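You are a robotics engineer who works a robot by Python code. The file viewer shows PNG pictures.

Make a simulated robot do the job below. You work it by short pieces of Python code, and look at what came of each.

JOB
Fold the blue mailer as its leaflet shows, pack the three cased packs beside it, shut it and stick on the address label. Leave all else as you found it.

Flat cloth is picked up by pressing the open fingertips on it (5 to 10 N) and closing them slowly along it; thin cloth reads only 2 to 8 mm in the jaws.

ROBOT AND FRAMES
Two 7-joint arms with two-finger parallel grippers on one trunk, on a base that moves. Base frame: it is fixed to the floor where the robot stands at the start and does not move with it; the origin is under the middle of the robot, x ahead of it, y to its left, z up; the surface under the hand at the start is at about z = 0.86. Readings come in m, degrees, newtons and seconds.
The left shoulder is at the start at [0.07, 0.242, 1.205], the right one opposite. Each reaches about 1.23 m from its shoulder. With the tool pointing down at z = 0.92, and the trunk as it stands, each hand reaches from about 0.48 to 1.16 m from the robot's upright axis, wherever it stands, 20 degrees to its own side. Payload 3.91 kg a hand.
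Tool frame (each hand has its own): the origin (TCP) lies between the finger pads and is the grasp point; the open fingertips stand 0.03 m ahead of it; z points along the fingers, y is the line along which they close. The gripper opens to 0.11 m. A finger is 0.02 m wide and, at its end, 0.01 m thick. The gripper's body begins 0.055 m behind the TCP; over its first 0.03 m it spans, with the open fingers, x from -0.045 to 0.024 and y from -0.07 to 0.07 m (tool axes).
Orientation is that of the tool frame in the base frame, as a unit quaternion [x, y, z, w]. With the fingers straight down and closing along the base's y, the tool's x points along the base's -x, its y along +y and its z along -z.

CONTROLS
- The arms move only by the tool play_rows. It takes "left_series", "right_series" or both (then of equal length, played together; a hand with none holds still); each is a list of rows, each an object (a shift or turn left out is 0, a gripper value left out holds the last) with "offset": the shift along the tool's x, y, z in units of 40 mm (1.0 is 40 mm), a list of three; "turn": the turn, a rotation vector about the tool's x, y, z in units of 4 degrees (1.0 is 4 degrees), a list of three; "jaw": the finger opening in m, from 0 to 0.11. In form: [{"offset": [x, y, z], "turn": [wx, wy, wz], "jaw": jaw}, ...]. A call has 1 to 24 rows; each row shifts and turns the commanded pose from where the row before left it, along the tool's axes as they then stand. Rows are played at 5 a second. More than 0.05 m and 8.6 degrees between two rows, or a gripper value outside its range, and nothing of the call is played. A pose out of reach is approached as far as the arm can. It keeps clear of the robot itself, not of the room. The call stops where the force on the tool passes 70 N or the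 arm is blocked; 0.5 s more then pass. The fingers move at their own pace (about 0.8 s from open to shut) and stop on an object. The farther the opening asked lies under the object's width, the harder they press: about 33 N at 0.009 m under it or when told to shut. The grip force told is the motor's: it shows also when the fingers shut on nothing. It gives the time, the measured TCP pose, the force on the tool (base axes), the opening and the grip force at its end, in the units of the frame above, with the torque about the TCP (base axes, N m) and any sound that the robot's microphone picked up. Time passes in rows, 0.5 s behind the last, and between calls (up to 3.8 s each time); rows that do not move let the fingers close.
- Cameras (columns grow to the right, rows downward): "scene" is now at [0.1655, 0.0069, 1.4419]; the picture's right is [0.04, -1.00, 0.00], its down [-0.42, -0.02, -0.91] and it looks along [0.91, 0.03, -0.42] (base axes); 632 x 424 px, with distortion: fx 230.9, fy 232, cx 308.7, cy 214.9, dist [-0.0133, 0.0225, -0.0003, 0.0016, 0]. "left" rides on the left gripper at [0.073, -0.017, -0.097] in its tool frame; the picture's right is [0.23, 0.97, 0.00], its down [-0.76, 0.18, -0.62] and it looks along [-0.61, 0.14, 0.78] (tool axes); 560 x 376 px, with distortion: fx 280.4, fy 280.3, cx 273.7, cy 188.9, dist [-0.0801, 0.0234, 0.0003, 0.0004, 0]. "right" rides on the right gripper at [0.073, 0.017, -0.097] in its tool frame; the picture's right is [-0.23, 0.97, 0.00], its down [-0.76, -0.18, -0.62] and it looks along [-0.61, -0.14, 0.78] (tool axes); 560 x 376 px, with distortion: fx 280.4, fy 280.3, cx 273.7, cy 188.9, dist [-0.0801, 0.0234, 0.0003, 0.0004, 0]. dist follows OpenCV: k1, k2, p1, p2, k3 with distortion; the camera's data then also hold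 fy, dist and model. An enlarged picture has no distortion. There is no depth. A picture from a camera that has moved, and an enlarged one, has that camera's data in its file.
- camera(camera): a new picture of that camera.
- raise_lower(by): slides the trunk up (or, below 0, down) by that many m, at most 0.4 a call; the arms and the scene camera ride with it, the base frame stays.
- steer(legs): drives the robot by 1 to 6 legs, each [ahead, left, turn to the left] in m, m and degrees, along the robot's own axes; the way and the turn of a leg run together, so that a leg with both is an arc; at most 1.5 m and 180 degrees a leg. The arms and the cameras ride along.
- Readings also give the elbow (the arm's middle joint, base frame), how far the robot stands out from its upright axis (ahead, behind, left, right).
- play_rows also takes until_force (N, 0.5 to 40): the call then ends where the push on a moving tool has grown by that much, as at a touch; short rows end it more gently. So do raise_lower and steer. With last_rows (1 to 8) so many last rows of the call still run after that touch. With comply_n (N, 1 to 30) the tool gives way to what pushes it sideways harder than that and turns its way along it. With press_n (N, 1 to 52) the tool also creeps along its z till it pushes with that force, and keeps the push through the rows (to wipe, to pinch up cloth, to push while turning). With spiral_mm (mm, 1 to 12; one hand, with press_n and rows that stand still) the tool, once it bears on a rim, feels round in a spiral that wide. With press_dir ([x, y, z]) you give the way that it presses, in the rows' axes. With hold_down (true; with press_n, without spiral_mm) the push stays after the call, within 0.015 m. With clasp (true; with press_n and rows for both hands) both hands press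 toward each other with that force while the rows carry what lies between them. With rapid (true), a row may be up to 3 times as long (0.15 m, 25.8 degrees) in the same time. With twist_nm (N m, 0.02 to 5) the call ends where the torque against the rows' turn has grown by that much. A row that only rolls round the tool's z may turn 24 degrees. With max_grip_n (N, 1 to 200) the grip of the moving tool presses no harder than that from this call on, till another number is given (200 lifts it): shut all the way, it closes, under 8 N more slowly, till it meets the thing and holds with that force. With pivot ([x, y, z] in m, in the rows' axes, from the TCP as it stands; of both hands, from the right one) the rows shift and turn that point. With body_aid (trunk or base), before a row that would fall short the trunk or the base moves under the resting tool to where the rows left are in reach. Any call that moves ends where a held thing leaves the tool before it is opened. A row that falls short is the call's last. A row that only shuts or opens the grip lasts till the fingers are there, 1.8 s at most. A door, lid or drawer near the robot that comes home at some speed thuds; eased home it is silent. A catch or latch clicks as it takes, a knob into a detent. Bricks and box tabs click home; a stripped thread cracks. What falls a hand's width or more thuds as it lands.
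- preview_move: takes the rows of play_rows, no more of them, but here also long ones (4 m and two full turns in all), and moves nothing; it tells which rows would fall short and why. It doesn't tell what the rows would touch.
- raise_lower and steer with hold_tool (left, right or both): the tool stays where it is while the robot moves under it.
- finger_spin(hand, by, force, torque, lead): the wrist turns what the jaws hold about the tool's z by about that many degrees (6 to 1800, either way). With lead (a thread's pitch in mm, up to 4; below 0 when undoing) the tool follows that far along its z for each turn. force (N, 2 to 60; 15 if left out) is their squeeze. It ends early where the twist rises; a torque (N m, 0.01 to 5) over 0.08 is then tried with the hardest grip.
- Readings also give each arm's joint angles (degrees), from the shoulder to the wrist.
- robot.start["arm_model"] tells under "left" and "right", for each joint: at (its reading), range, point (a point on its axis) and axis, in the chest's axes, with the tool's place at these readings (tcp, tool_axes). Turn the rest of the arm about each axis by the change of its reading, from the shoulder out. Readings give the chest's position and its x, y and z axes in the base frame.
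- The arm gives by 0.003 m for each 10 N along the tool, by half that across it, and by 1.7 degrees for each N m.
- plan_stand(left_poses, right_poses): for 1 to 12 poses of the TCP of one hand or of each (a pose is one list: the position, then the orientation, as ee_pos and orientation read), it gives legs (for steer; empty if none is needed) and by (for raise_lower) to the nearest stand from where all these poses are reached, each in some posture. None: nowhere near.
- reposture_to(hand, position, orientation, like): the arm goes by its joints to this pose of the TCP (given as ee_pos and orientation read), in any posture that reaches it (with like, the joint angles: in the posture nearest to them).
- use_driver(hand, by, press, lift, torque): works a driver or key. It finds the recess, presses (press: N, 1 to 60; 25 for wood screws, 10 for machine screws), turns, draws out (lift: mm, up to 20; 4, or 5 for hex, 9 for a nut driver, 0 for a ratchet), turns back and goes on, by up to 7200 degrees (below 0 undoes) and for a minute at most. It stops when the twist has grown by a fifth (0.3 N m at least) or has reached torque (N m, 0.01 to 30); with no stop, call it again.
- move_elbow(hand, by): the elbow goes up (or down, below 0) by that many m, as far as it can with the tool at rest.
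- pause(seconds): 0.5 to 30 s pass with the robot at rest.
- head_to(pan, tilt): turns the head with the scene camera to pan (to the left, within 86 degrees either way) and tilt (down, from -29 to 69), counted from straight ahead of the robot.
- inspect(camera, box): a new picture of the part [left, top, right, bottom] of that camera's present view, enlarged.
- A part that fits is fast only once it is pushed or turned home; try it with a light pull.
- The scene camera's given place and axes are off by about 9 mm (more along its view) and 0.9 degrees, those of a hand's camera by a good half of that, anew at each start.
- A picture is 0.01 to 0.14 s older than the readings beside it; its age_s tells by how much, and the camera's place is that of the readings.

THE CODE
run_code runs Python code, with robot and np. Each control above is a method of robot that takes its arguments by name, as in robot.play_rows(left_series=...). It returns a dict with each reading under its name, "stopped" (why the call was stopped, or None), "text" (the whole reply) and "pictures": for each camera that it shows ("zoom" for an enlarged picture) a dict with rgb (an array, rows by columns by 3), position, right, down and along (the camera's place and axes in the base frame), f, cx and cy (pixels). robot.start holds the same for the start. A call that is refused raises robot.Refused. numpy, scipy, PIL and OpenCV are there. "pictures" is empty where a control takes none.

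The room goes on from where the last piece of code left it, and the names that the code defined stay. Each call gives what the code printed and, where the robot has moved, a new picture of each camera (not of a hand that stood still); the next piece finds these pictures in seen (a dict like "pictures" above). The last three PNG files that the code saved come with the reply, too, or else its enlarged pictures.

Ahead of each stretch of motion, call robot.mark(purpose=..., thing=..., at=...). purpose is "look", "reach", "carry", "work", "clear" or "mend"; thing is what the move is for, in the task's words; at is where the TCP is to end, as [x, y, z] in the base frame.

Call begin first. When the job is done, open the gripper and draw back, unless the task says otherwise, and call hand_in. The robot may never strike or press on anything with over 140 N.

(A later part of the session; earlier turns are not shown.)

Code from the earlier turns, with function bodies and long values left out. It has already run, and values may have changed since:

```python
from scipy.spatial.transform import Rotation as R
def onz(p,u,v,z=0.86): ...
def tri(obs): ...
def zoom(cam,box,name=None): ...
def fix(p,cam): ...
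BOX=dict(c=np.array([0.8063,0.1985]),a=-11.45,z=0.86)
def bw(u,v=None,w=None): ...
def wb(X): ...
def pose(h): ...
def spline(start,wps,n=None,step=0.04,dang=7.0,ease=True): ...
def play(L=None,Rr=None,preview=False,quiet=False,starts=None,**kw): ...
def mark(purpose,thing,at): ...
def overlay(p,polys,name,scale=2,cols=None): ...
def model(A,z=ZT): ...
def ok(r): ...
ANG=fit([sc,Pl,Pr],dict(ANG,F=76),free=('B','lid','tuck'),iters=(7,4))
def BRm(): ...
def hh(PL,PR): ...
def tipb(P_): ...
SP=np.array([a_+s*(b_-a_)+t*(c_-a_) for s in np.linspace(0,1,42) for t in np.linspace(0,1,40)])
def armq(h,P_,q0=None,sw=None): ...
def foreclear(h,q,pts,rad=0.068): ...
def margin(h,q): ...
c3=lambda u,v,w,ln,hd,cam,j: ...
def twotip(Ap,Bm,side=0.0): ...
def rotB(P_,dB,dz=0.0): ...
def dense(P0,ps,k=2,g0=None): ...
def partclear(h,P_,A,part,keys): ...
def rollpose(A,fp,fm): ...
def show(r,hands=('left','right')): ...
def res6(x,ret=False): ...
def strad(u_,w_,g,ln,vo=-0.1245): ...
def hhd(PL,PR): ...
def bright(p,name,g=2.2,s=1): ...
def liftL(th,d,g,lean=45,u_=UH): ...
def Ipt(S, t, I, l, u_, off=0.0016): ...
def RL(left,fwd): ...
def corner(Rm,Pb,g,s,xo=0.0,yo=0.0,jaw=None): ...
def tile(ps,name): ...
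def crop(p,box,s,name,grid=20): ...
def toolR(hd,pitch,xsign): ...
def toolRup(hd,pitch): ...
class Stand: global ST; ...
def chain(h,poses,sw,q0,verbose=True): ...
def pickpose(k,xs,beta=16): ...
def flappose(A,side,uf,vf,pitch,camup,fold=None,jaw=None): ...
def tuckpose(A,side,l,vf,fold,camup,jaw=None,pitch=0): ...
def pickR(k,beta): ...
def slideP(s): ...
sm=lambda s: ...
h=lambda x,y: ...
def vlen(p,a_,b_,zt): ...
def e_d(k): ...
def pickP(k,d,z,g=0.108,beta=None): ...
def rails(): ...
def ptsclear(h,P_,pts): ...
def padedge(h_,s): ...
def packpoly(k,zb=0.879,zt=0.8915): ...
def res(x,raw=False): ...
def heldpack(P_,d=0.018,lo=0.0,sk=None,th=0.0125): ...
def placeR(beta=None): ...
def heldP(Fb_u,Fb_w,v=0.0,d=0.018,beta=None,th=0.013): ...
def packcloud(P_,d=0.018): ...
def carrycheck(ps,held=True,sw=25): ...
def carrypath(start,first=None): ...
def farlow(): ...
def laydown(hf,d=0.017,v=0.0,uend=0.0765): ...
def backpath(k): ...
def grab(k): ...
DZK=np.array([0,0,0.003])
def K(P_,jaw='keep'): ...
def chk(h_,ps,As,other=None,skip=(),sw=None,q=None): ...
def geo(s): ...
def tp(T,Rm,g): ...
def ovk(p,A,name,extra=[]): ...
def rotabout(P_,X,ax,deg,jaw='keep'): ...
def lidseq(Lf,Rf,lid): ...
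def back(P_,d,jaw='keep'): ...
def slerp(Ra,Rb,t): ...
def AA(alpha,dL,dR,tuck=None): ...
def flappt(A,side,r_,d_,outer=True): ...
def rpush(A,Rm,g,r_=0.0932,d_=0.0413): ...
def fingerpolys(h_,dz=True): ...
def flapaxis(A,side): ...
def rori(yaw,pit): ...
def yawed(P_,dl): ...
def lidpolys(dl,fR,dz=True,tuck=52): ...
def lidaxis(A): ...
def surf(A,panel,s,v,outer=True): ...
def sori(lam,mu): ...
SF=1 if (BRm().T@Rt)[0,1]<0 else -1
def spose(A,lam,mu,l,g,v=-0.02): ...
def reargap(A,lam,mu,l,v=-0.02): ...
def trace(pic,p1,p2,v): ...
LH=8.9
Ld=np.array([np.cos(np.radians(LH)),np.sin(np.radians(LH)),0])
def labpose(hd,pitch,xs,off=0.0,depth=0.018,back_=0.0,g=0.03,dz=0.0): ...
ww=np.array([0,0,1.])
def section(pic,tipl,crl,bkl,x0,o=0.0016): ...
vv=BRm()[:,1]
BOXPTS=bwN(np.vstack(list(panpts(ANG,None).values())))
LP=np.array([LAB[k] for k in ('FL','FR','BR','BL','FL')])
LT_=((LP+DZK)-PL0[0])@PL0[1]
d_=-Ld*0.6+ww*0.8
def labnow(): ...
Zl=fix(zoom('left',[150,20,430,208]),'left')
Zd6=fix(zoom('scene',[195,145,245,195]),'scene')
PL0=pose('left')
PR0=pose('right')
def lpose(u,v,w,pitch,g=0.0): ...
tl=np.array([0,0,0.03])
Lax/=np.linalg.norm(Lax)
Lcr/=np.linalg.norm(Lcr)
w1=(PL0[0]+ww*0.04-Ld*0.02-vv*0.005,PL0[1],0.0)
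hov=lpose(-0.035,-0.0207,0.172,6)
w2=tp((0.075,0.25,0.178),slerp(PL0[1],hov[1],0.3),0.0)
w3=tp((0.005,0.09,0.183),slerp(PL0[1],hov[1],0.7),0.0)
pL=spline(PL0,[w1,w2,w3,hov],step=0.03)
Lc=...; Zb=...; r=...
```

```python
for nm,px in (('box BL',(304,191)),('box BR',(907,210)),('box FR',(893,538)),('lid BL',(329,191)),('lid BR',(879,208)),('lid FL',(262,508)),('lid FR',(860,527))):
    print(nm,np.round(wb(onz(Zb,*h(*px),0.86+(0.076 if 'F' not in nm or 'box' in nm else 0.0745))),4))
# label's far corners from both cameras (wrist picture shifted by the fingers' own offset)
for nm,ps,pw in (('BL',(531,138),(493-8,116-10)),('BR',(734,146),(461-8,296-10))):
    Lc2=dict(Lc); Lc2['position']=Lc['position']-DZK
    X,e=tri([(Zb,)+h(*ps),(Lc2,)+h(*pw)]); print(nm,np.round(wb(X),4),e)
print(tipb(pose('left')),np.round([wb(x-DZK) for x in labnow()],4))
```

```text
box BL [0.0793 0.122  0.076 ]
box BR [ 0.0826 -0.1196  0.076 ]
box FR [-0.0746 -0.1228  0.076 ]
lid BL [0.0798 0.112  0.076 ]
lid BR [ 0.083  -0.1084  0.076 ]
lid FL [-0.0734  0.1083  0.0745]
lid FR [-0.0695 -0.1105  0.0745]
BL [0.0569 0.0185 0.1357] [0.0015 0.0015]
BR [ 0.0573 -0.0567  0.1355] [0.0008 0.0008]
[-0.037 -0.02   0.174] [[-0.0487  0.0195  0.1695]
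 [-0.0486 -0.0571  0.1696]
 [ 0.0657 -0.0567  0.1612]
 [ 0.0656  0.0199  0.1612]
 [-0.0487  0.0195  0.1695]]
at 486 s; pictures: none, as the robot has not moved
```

```python
BOX['a']=7.55; uu=BRm()[:,0]; vv=BRm()[:,1]
PL0=pose('left'); PR0=pose('right'); VL=-0.0195
# label's middle line lies 1.2 mm left of the tip; measured far edge middle was 0.4 mm left of the aim
vt=VL-0.0012
Ls=[(-0.0368,0.165),(-0.0365,0.150),(-0.0365,0.135),(-0.0365,0.122),(-0.0367,0.113),(-0.038,0.107),(-0.0397,0.102),(-0.0411,0.097),(-0.0422,0.093),(-0.0428,0.090),(-0.043,0.0885)]
pL=[lpose(u_,vt,w_,6) for u_,w_ in Ls]
RW=sori(10,0)
def rtip(u,v,w,Rm=None,g=0.0):
    Rm=RW if Rm is None else Rm   # rounded outer edge of the front finger at (u,v,w)
    return (bw(u,v,w)+DZK-Rm@np.array([0,SF*0.0065,0.03]),Rm,g)
preR=rtip(0.042,VL,0.108)
pR=spline(PR0,[tp((-0.02,-0.17,0.17),slerp(PR0[1],RW,0.3),0.0),tp((0.04,-0.08,0.158),slerp(PR0[1],RW,0.8),0.0),preR],n=len(pL))
print(tipb(PL0),np.degrees(R.from_matrix(PL0[1].T@pL[0][1]).magnitude()))
q=chk('left',pL,[ANG]*11,other=pR); q=chk('right',pR,[ANG]*11)
r=play(L=pL,Rr=pR,preview=True)
```

```text
[-0.037 -0.019  0.174] 1.1451689236683296
0 [-0.037 -0.021  0.165] {} {} low 116 fore 145 m 10 [122, -32, -105, 24] 77 
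1 [-0.036 -0.021  0.15 ] {} {} low 101 fore 137 m 11 [121, -32, -104, 25] 95 
2 [-0.036 -0.021  0.135] {} {} low 86 fore 130 m 11 [119, -33, -104, 25] 93 
3 [-0.036 -0.021  0.122] {} {} low 73 fore 125 m 12 [118, -34, -103, 26] 94 
4 [-0.037 -0.021  0.113] {} {} low 64 fore 122 m 12 [117, -34, -103, 26] 94 
5 [-0.038 -0.021  0.107] {} {} low 58 fore 121 m 12 [116, -34, -103, 27] 98 
6 [-0.04  -0.021  0.102] {} {} low 53 fore 122 m 12 [116, -35, -103, 27] 94 
7 [-0.041 -0.021  0.097] {'f-/F': 11.6, 'f-/lid': 9.5, 'f-/tuck': 10.4} {} low 48 fore 122 m 12 [116, -35, -103, 27] 88 
8 [-0.042 -0.021  0.093] {'f-/F': 7.5, 'f-/lid': 5.4, 'f-/tuck': 6.3} {} low 44 fore 122 m 12 [115, -35, -103, 28] 82 
9 [-0.043 -0.021  0.09 ] {'f-/F': 4.5, 'f-/lid': 2.4, 'f-/tuck': 3.2} {} low 41 fore 122 m 12 [115, -35, -103, 28] 80 
10 [-0.043 -0.021  0.089] {'f-/F': 3.0, 'f+/lid': 11.9, 'f-/lid': 1.0, 'f-/tuck': 1.7} {} low 40 fore 121 m 12 [115, -35, -103, 28] 80 
0 [-0.078 -0.206  0.164] {} {} low 161 fore 213 m 30 [113, -105, 59, -6]  
1 [-0.052 -0.194  0.168] {} {} low 165 fore 217 m 31 [110, -104, 60, -8]  
2 [-0.029 -0.178  0.17 ] {} {} low 168 fore 221 m 32 [107, -103, 60, -9]  
3 [-0.01 -0.16  0.17] {} {} low 168 fore 227 m 32 [104, -102, 61, -9]  
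4 [ 0.009 -0.138  0.168] {} {} low 166 fore 235 m 33 [100, -102, 61, -10]  
5 [ 0.027 -0.113  0.165] {} {} low 162 fore 243 m 33 [97, -102, 62, -10]  
6 [ 0.038 -0.089  0.16 ] {} {} low 158 fore 238 m 33 [94, -102, 63, -10]  
7 [ 0.042 -0.066  0.152] {} {} low 150 fore 230 m 31 [91, -103, 63, -9]  
8 [ 0.045 -0.044  0.136] {} {} low 134 fore 213 m 29 [88, -103, 63, -9]  
9 [ 0.047 -0.028  0.118] {} {} low 116 fore 195 m 26 [86, -104, 62, -8]  
10 [ 0.048 -0.02   0.109] {} {} low 107 fore 186 m 25 [85, -104, 62, -8]  
preview 11 every row is in reach
at 486 s; pictures: scene
```

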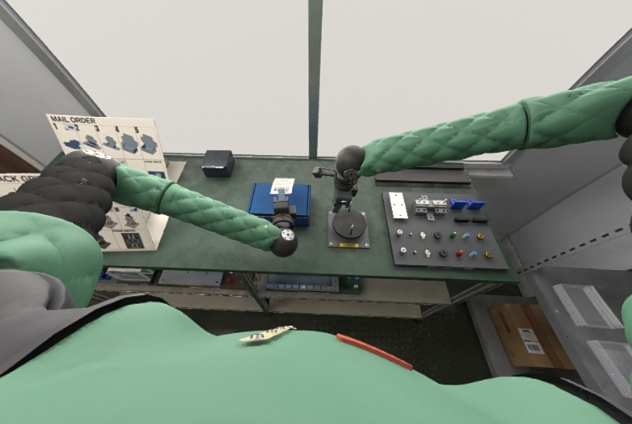

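```python
pL=spline(PL0,[lpose(-0.0365,vt,0.118,6)],n=7)
preR=rtip(0.042,VL,0.118)
pR=spline(PR0,[tp((-0.02,-0.17,0.17),slerp(PR0[1],RW,0.3),0.0),tp((0.04,-0.08,0.16),slerp(PR0[1],RW,0.8),0.0),preR],n=11)
mark('carry','address label',pL[-1][0])
r=ok(play(L=pL,Rr=pR))
Zb=fix(zoom('scene',[240,172,325,232]),'scene')
def labrect(w): return np.array([bw(a,VL+b,w) for a,b in ((-0.0573,0.038),(-0.0573,-0.038),(0.0573,-0.038),(0.0573,0.038),(-0.0573,0.038))])
overlay(Zb,[labrect(0.0757),labrect(0.0825)[2:4],bw(model(ANG)[0]['lid']+[0,0,0.003])],'zb.png')
Rc=fix(robot.camera(camera='right')['pictures']['right'],'right'); overlay(Rc,[labrect(0.0757)+DZK,labrect(0.0825)[2:4]+DZK,bw(model(ANG)[0]['lid']+[0,0,0.003])+DZK],'r0.png')
Zl=fix(zoom('left',[140,20,400,195]),'left'); bright(Zl,'l0.png',1.5,2)
```

```text
t 488.3 stopped: None
  left TCP(box) [-0.0655 -0.0263  0.1245] z [ 0.982   0.1537 -0.1101] F(box) [ 0.4 -0.3 -0.3] gap 0.0 grip 32.6 q [58.1, 42.4, -114.6, 118.7, -33.7, -104.4, 25.9] elb [0.6408, 0.4249, 1.2377]
  right TCP(box) [ 0.042  -0.0186  0.1513] z [ 0.1696  0.0031 -0.9855] F(box) [-0.9 -0.4 -0.1] gap 0.0 grip 22.5 q [86.2, 3.1, -115.3, 87.2, -104.3, 62.5, -6.8] elb [0.8337, -0.3981, 1.4241]
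  > left joints allow a turn about the tool's z of: [220.0, -200.0]
  > right joints allow a turn about the tool's z of: [210.0, -160.0]
  > stops so far: 2, the hardest at 138 N
at 488 s; pictures: scene, right, left, zb.png, r0.png, l0.png
```

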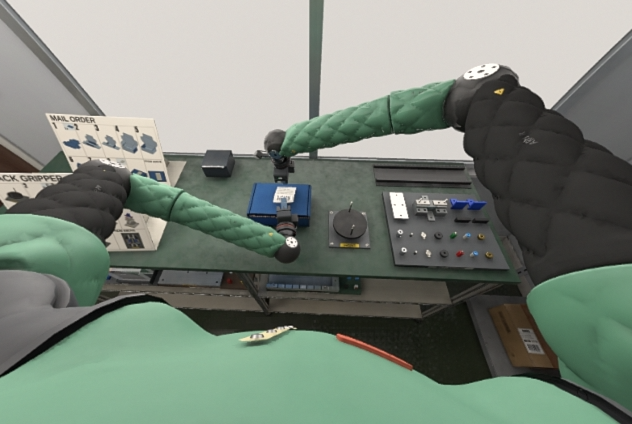

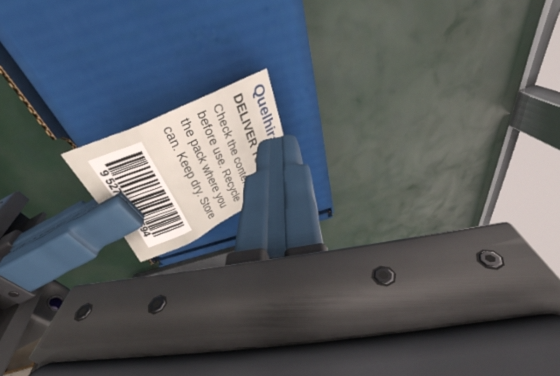

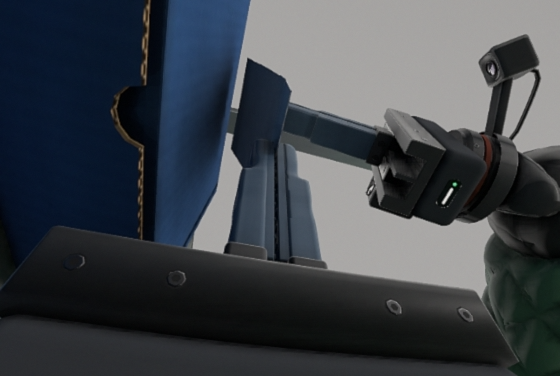

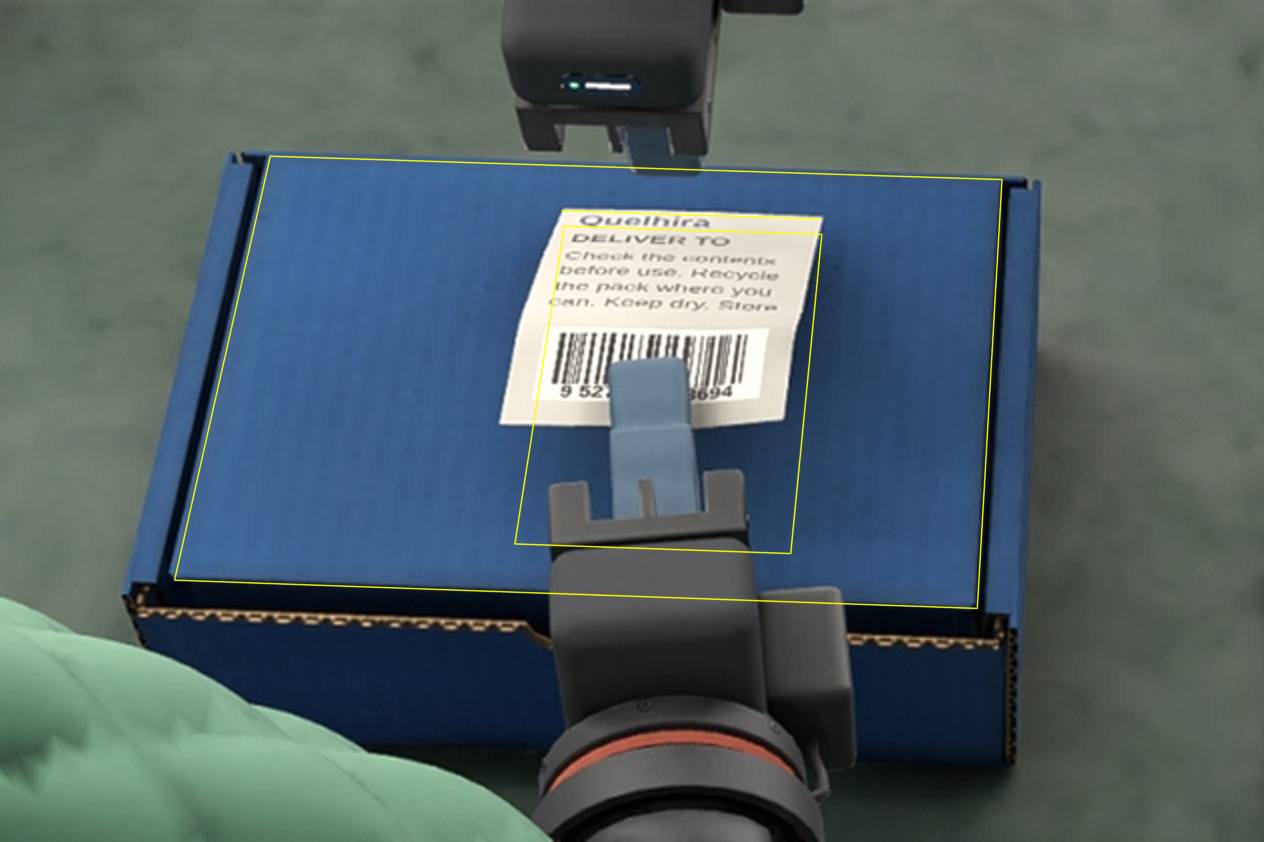

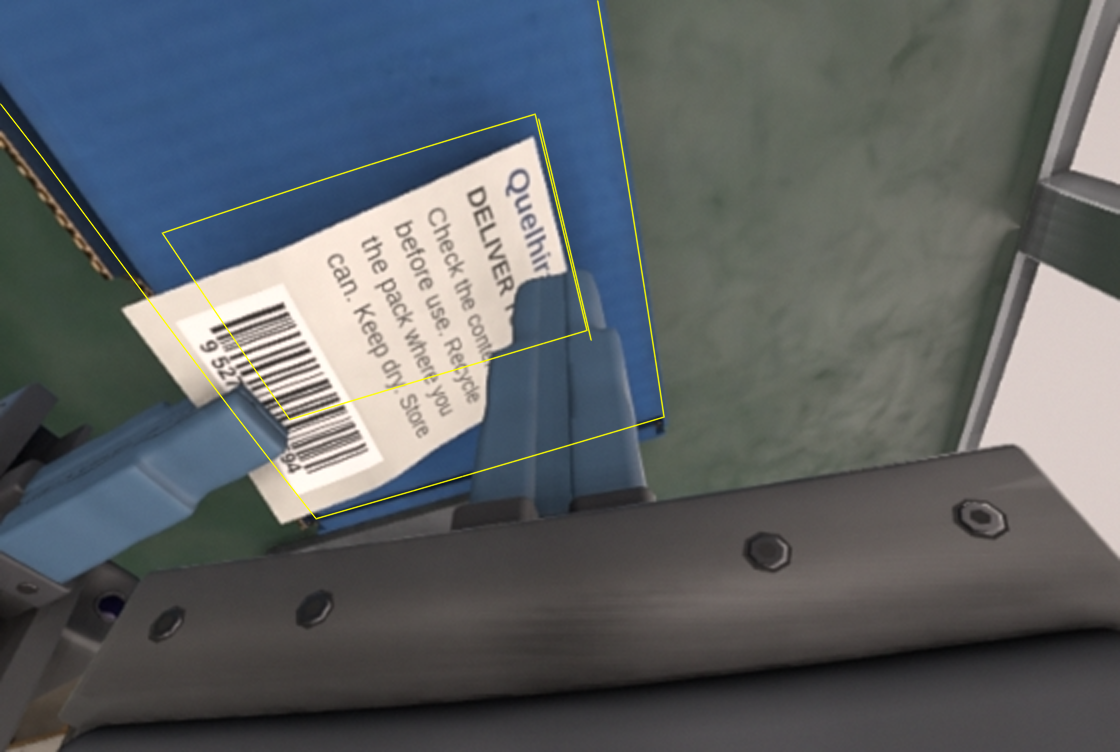

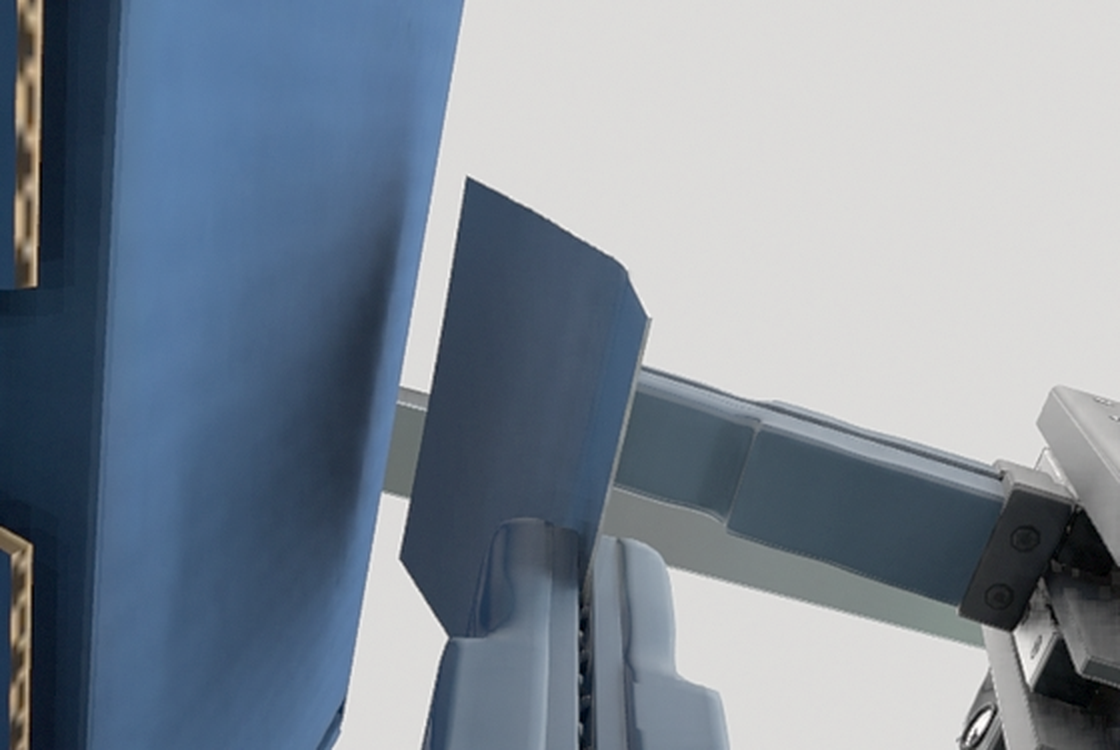

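```python
Ls=[(-0.0365,0.1135),(-0.0372,0.109),(-0.0388,0.104),(-0.0404,0.099),(-0.0417,0.0945),(-0.0425,0.091),(-0.0428,0.0895)]
pL=[lpose(u_,vt,w_,6) for u_,w_ in Ls]
pR=[rtip(0.042,VL-0.002,w_) for w_ in np.linspace(0.118,0.092,8)[1:]]
mark('carry','address label',pL[-1][0])
r=ok(play(L=pL,Rr=pR,until_force=6))
Zb=fix(zoom('scene',[240,172,325,232]),'scene'); overlay(Zb,[labrect(0.0757)],'zb.png')
Zl=fix(zoom('left',[140,20,400,195]),'left'); bright(Zl,'l0.png',1.5,2)
Rc=fix(robot.camera(camera='right')['pictures']['right'],'right'); bright(Rc,'r0.png',1.1,2)
```

```text
t 490.2 stopped: None
  left TCP(box) [-0.0726 -0.0248  0.096 ] z [ 0.9814  0.1612 -0.1038] F(box) [0.1 0.1 0.3] gap 0.0 grip 32.6 q [55.7, 41.4, -114.8, 115.9, -35.4, -104.8, 27.0] elb [0.6363, 0.4164, 1.2221]
  right TCP(box) [ 0.0439 -0.0222  0.1241] z [ 0.1781  0.0027 -0.984 ] F(box) [ 0.   0.2 -1.1] gap 0.0 grip 22.8 q [84.5, 2.9, -116.3, 85.8, -106.0, 61.2, -6.8] elb [0.8319, -0.3949, 1.4071]
  > left joints allow a turn about the tool's z of: [220.0, -200.0]
  > right joints allow a turn about the tool's z of: [210.0, -160.0]
  > stops so far: 2, the hardest at 138 N
at 490 s; pictures: scene, right, left, zb.png, l0.png, r0.png
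```

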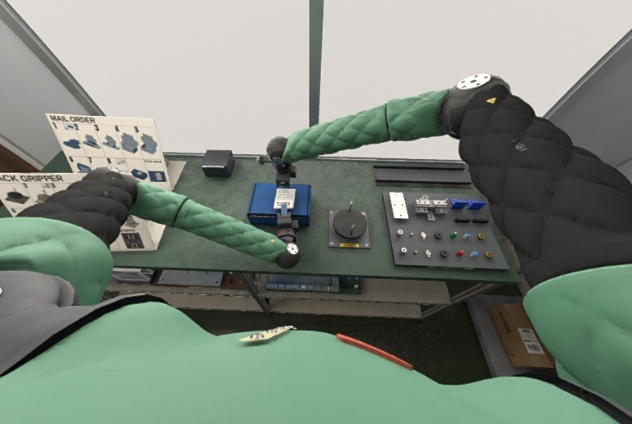

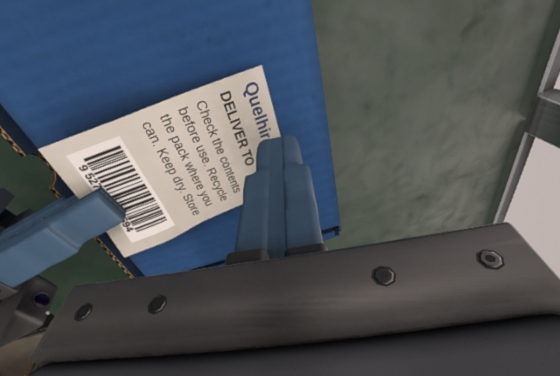

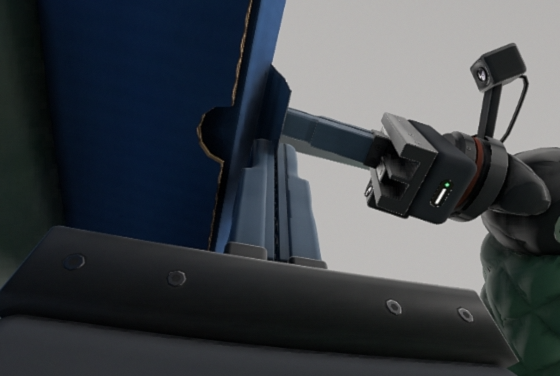

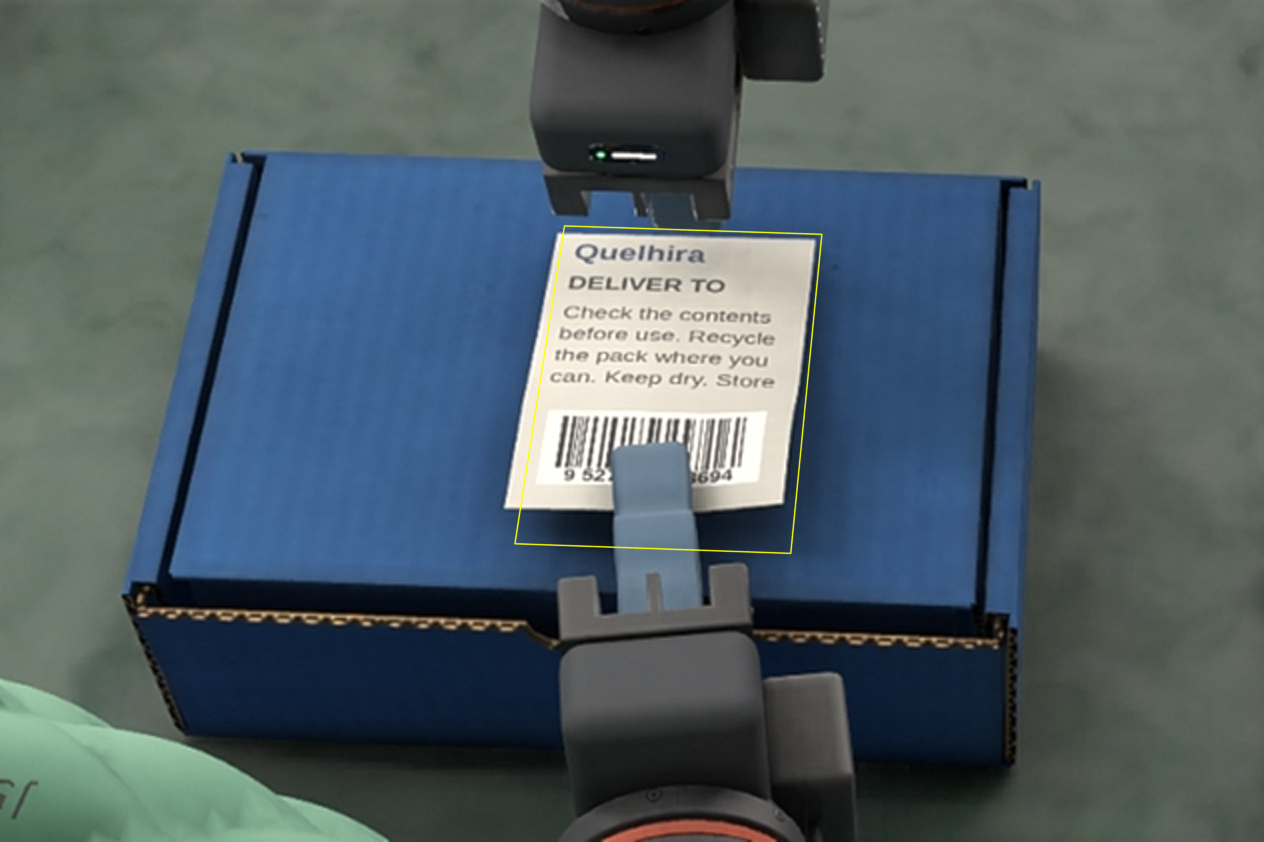

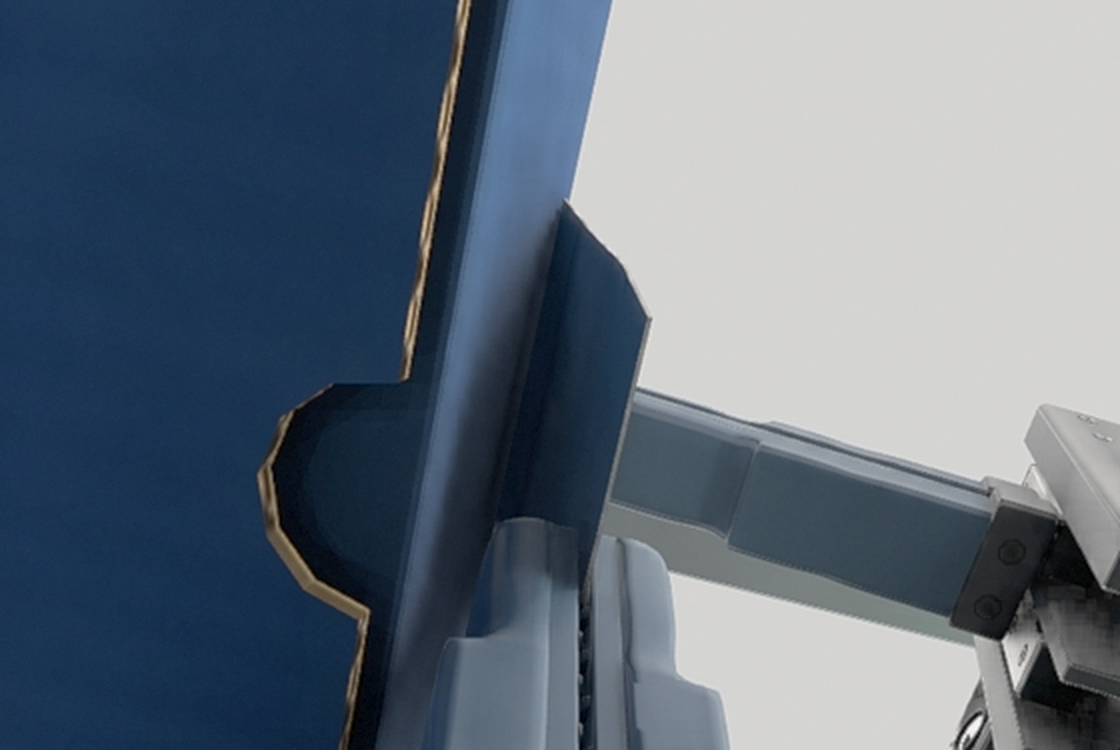

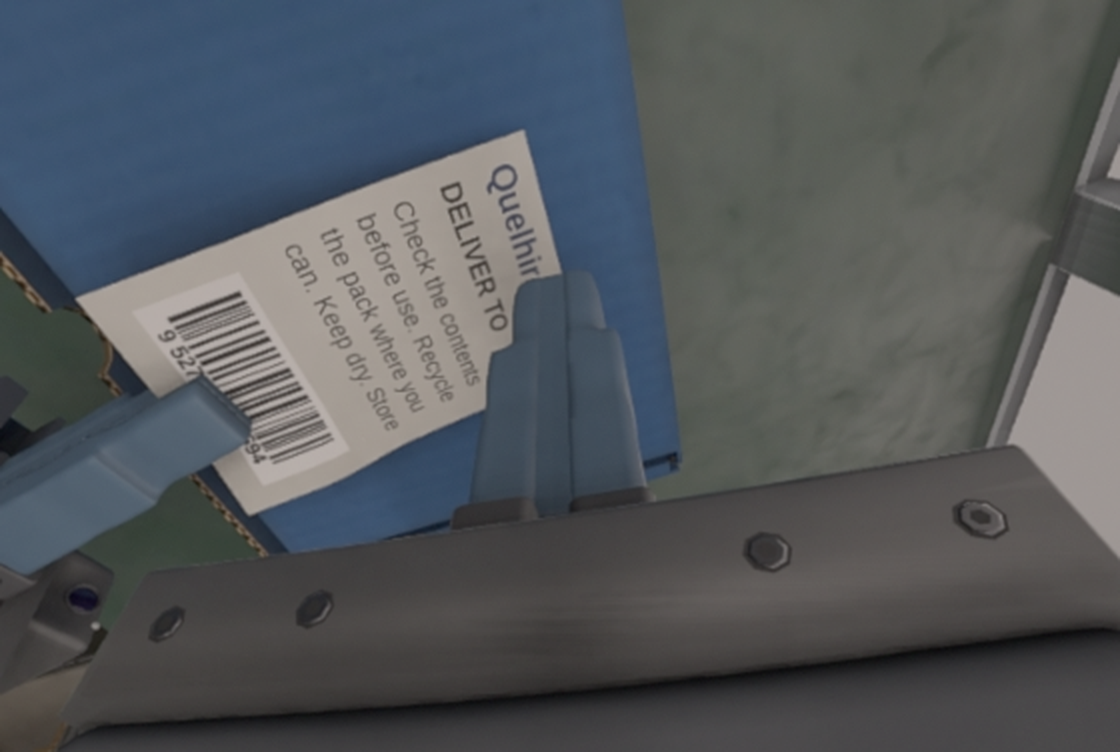

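```python
pR=[rtip(0.042,VL,w_) for w_ in (0.087,0.082,0.079,0.077,0.075,0.073,0.071,0.069)]
mark('work','address label',pR[4][0])
r=ok(play(Rr=pR,until_force=4,quiet=None))
p,Rm=pose('right'); print(wb(p+Rm@np.array([0,SF*0.0065,0.03])-DZK))
Zb=fix(zoom('scene',[240,172,325,232]),'scene'); overlay(Zb,[labrect(0.0757)],'zb.png')
Zl=fix(zoom('left',[140,20,400,195]),'left'); bright(Zl,'l0.png',1.5,2)
```

```text
t 492.2 stopped: stopped in row 8 (right hand): the force on the tool changed by as much as was asked; the commanded pose now lies on the row's line, as far along as the tool got
  right TCP(box) [ 0.044  -0.0191  0.108 ] z [ 0.1667 -0.0003 -0.986 ] F(box) [-1.  -0.3  1.2] gap 0.0 grip 23.1 q [83.2, 2.2, -116.5, 84.1, -106.0, 60.9, -7.1] elb [0.8294, -0.3892, 1.3938]
  > right joints allow a turn about the tool's z of: [210.0, -160.0]
  > stops so far: 2, the hardest at 138 N
  > stopped in row 8 (right hand): the force on the tool changed by as much as was asked; the commanded pose now lies on the row's line, as far along as the tool got
  EXTRA {'stopped in row 8 (right hand)': "the force on the tool changed by as much as was asked; the commanded pose now lies on the row's line, as far along as the tool got"}
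[ 0.0426 -0.019   0.0743]
at 492 s; pictures: scene, right, zb.png, l0.png
```

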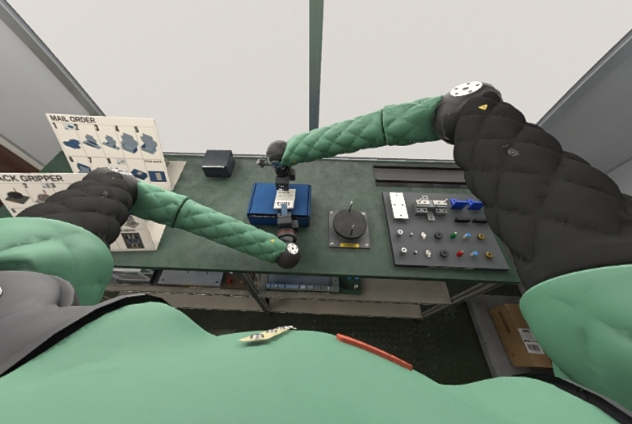

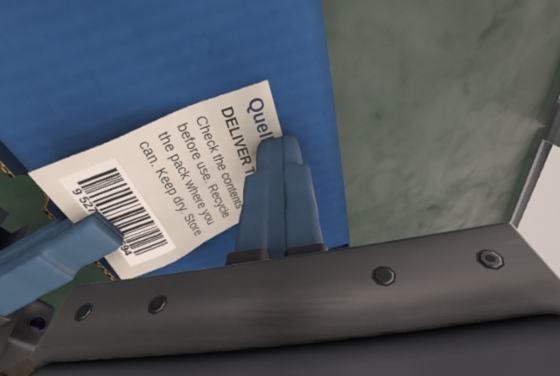

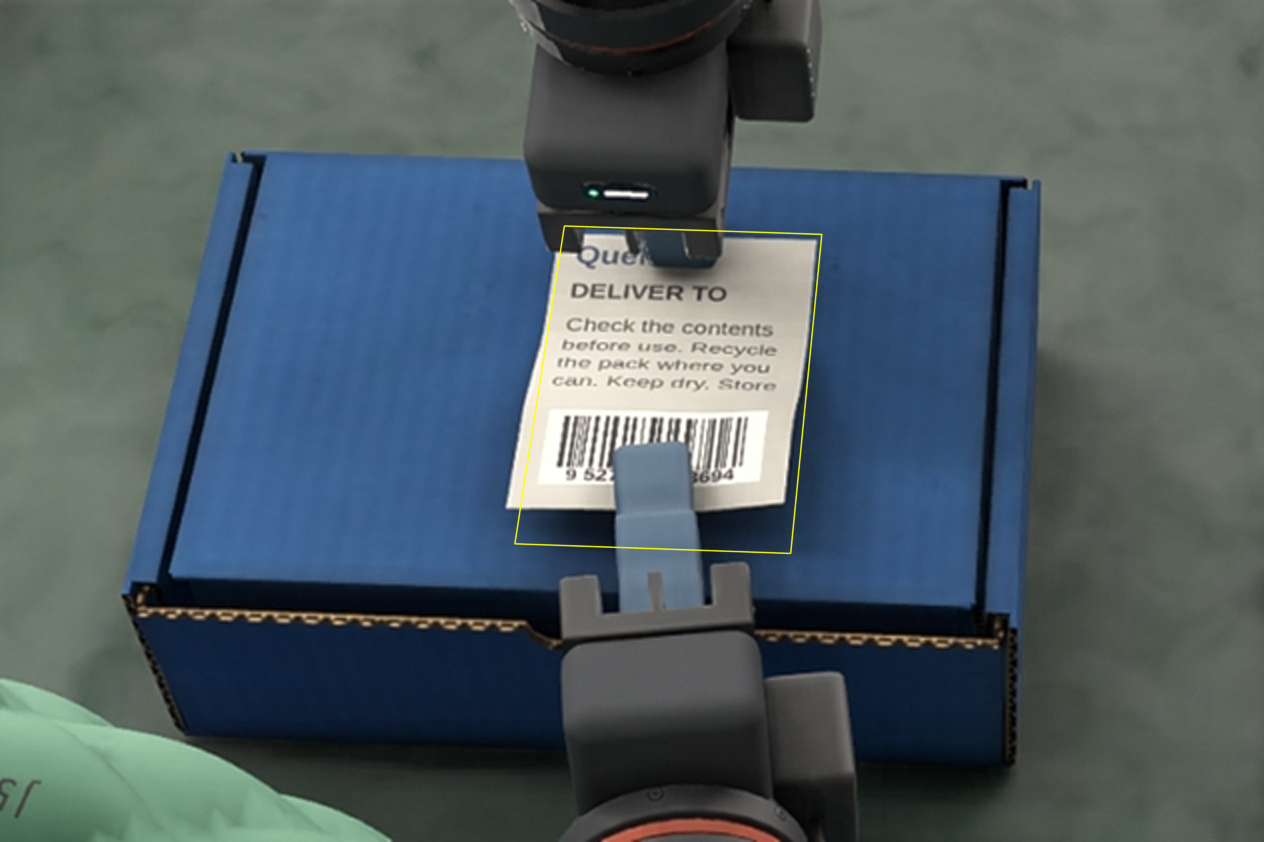

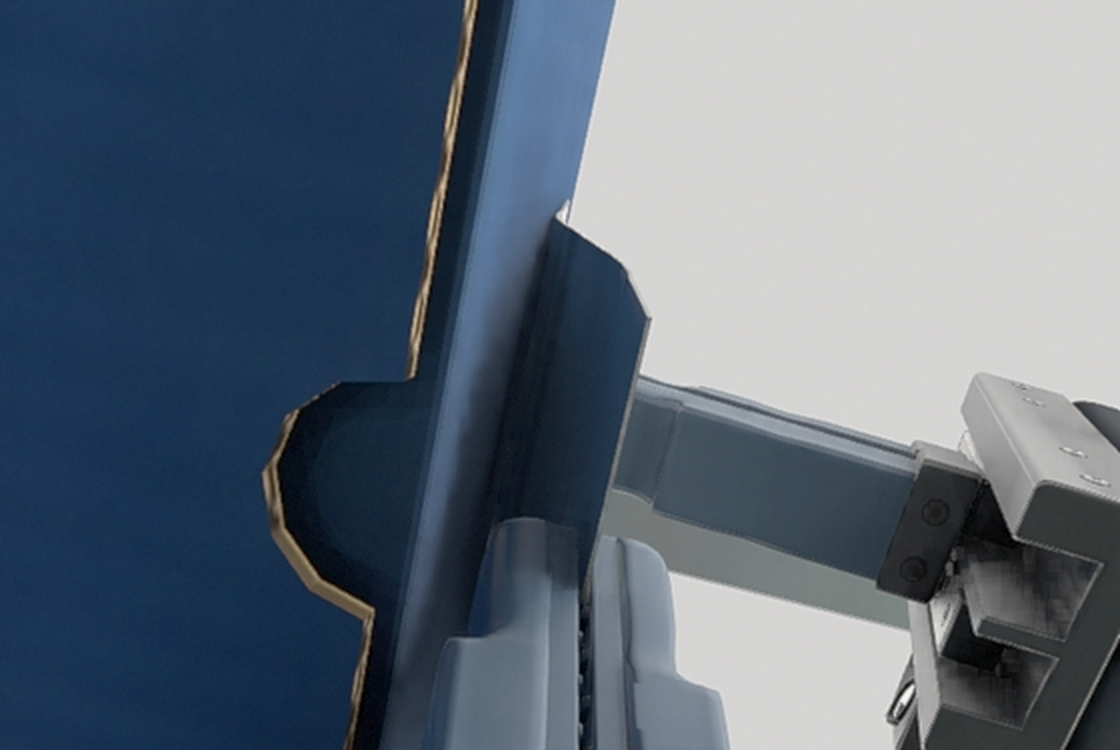

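```python
PL0=pose('left'); PR0=pose('right')
a1=(PL0[0],PL0[1],0.005); a2=(PL0[0]+ww*0.0022-uu*0.003,PL0[1],0.010); a3=(PL0[0]+ww*0.0035-uu*0.014,PL0[1],0.010); a4=(PL0[0]+ww*0.006-uu*0.03,PL0[1],0.010)
Rl=toolR(8,22,1)
rest=tp((-0.07,0.20,0.19),Rl,0.04)
pL=[a1,a2,a3,a4]+spline(a4[:2],[tp((-0.095,0.01,0.115),slerp(PL0[1],Rl,0.2),0.01),tp((-0.09,0.10,0.16),slerp(PL0[1],Rl,0.65),0.04),rest],step=0.032)
pR=[(PR0[0]-ww*0.001,PR0[1],None)]*len(pL)
q=chk('left',pL,[ANG]*len(pL),other=pR); print(foreclear('left',q,SP))
mark('clear','address label',rest[0])
r=ok(play(L=pL[:4],Rr=pR[:4]))
Zb=fix(zoom('scene',[240,172,325,232]),'scene'); overlay(Zb,[labrect(0.0757)],'zb.png')
Zl=fix(zoom('left',[140,20,400,195]),'left'); bright(Zl,'l0.png',1.5,2)
```

```text
0 [-0.043 -0.02   0.089] {'f-/F': 0.8, 'f-/lid': -1.0, 'f-/tuck': -0.5} {} low 40 fore 121 m 11 [115, -35, -104, 27] 52 
1 [-0.046 -0.02   0.091] {'f-/F': 0.1, 'f-/lid': -1.2, 'f-/tuck': -1.1} {} low 42 fore 125 m 11 [115, -35, -104, 27] 48 
2 [-0.057 -0.02   0.092] {'f-/F': 0.3, 'f-/lid': 1.3, 'f-/tuck': 3.1} {} low 43 fore 136 m 10 [116, -35, -105, 27] 53 
3 [-0.073 -0.02   0.095] {'f-/F': 5.1, 'f-/lid': 3.8, 'f-/tuck': 3.9} {} low 46 fore 144 m 8 [118, -36, -107, 27] 62 
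4 [-0.084 -0.01   0.102] {'f-/F': 11.5} {} low 55 fore 146 m 9 [120, -36, -106, 27] 67 
5 [-0.095  0.011  0.116] {} {} low 72 fore 160 m 12 [124, -37, -103, 25] 67 
6 [-0.095  0.034  0.129] {} {} low 89 fore 184 m 17 [127, -37, -98, 22] 67 
7 [-0.094  0.06   0.143] {} {} low 106 fore 195 m 15 [129, -37, -92, 20] 75 
8 [-0.092  0.087  0.155] {} {} low 121 fore 201 m 13 [131, -36, -85, 17] 90 
9 [-0.088  0.113  0.165] {} {} low 135 fore 206 m 11 [133, -35, -79, 15] 100 
10 [-0.084  0.14   0.174] {} {} low 146 fore 211 m 10 [134, -33, -73, 12] 105 
11 [-0.078  0.167  0.182] {} {} low 154 fore 218 m 10 [134, -30, -66, 10] 115 
12 [-0.073  0.189  0.188] {} {} low 160 fore 225 m 10 [134, -28, -61, 7] 127 
13 [-0.07  0.2   0.19] {} {} low 162 fore 229 m 11 [133, -26, -59, 6] 133 
253
t 493.5 stopped: None
  left TCP(box) [-0.1025 -0.0254  0.1026] z [ 0.9812  0.1611 -0.1061] F(box) [-1.2 -0.2 -0.3] gap 0.0102 grip 0.0 q [52.0, 42.5, -112.2, 118.7, -38.6, -106.2, 24.1] elb [0.6174, 0.4239, 1.2054]
  right TCP(box) [ 0.0436 -0.0198  0.1072] z [ 0.168  -0.0018 -0.9858] F(box) [ 0.1  0.9 -0.5] gap 0.0 grip 22.7 q [83.2, 2.3, -116.6, 84.1, -106.1, 60.8, -7.0] elb [0.8286, -0.3898, 1.3936]
  > left joints allow a turn about the tool's z of: [210.0, -190.0]
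  > right joints allow a turn about the tool's z of: [210.0, -160.0]
  > stops so far: 2, the hardest at 138 N
at 494 s; pictures: scene, left, zb.png, l0.png
```

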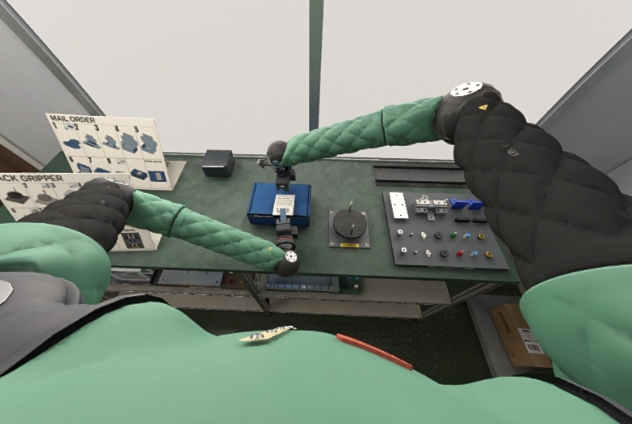

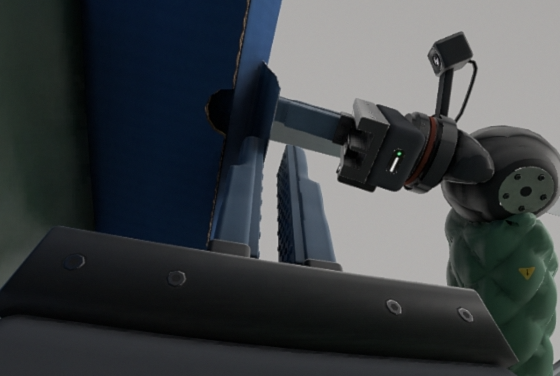

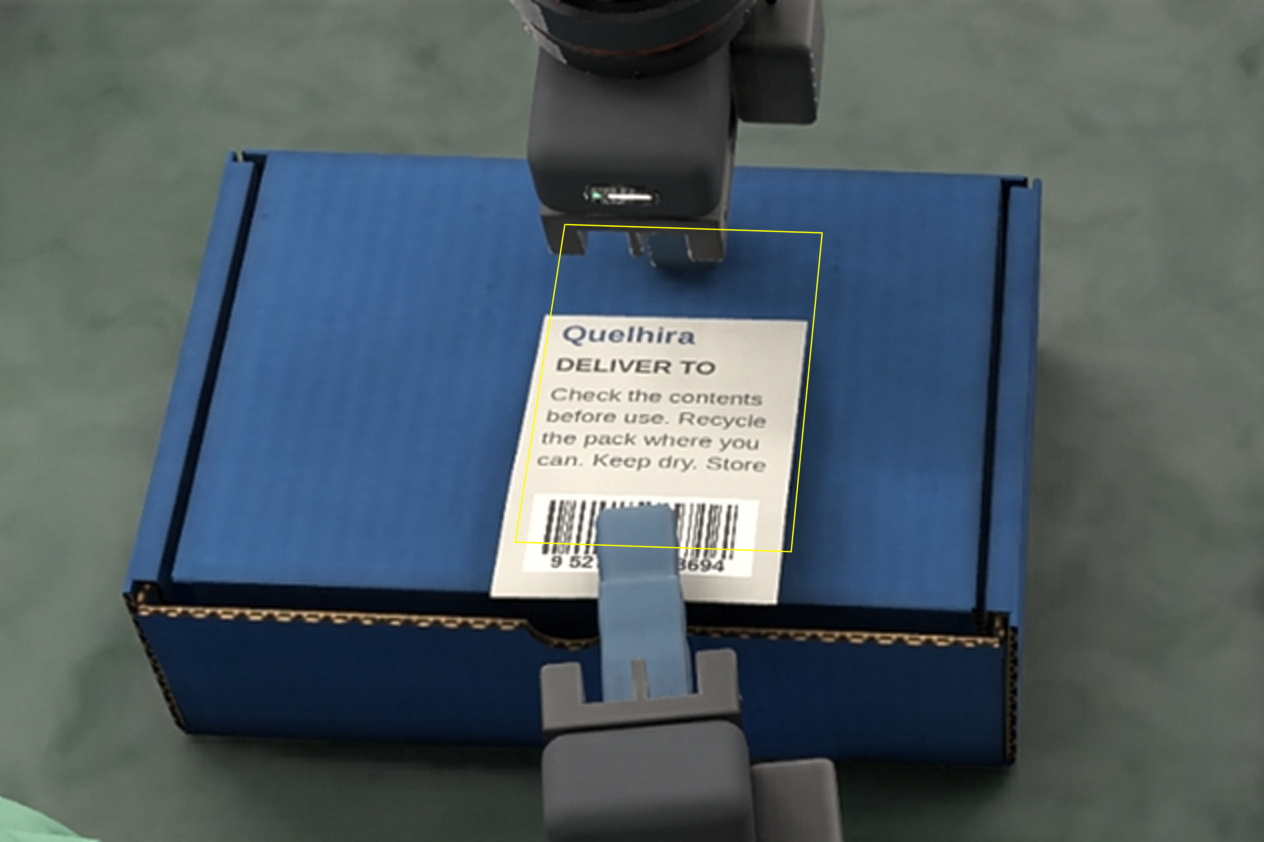

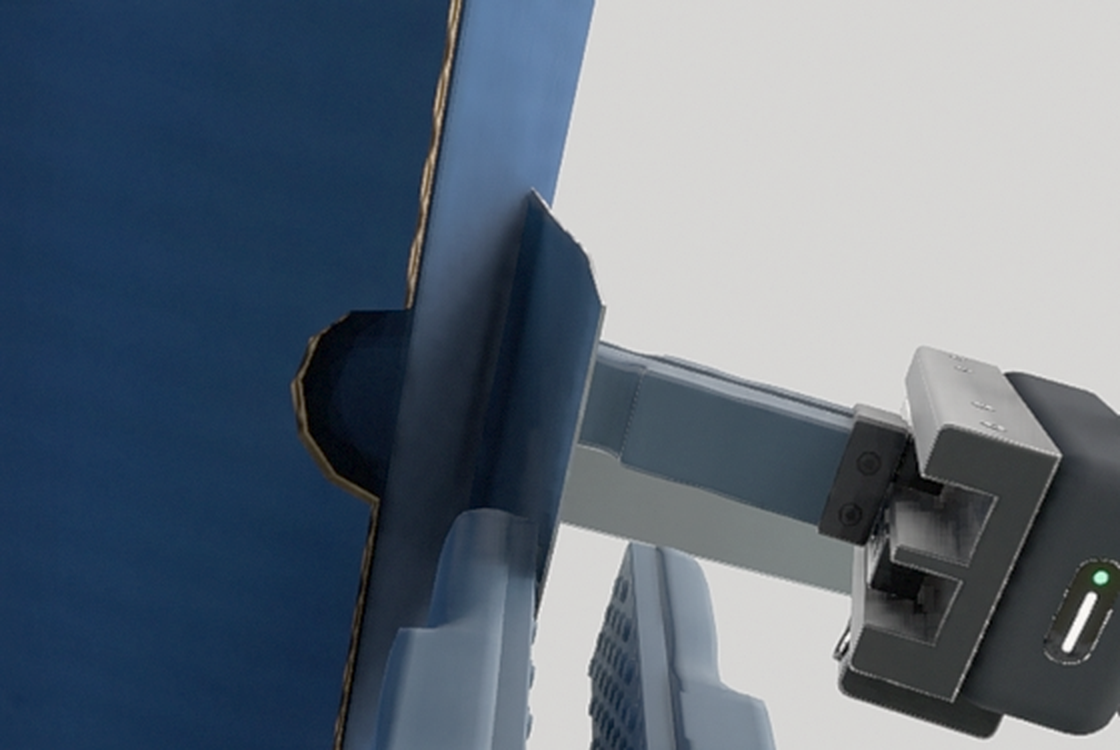

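```python
PL0=pose('left'); PR0=pose('right')
tb=wb(PL0[0]+0.03*PL0[1][:,2]-DZK); print(tb)
pL=[(PL0[0]-ww*0.002,PL0[1],0.0),(PL0[0]-ww*0.004,PL0[1],0.0),(PL0[0]-ww*0.004,PL0[1],0.0)]
vt2=vt-0.0017
pL+=[lpose(u_,vt2,w_,6) for u_,w_ in ((-0.071,0.099),(-0.066,0.109),(-0.056,0.116),(-0.044,0.118),(-0.036,0.117),(-0.0345,0.1135),(-0.0352,0.109),(-0.0368,0.104),(-0.0384,0.099),(-0.0397,0.0945),(-0.0405,0.0915),(-0.0408,0.090))]
ws=[0.080,0.090,0.100,0.108,0.113,0.115,0.115,0.115,0.113,0.109,0.104,0.100,0.096,0.093,0.091]
pR=[rtip(0.039,VL,w_) for w_ in ws]
mark('mend','address label',pL[-1][0])
r=ok(play(L=pL,Rr=pR))
Zb=fix(zoom('scene',[240,172,325,232]),'scene'); overlay(Zb,[labrect(0.0757)],'zb.png')
Zl=fix(zoom('left',[140,20,400,195]),'left'); bright(Zl,'l0.png',1.5,2)
```

```text
[-0.0731 -0.0206  0.0964]
t 497.2 stopped: None
  left TCP(box) [-0.0706 -0.0274  0.0959] z [ 0.9817  0.1629 -0.0985] F(box) [ 0.4 -0.5 -0.5] gap 0.0001 grip 32.9 q [52.1, 42.1, -110.3, 115.4, -37.7, -103.0, 24.7] elb [0.6143, 0.4221, 1.2063]
  right TCP(box) [ 0.0407 -0.0203  0.1253] z [ 0.1765  0.0012 -0.9843] F(box) [ 0.8 -0.6 -0.8] gap 0.0 grip 22.5 q [84.2, 2.8, -115.9, 86.0, -106.3, 61.7, -6.5] elb [0.8284, -0.3943, 1.4049]
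  > left joints allow a turn about the tool's z of: [220.0, -190.0]
  > right joints allow a turn about the tool's z of: [210.0, -160.0]
  > stops so far: 2, the hardest at 138 N
at 497 s; pictures: scene, right, left, zb.png, l0.png
```

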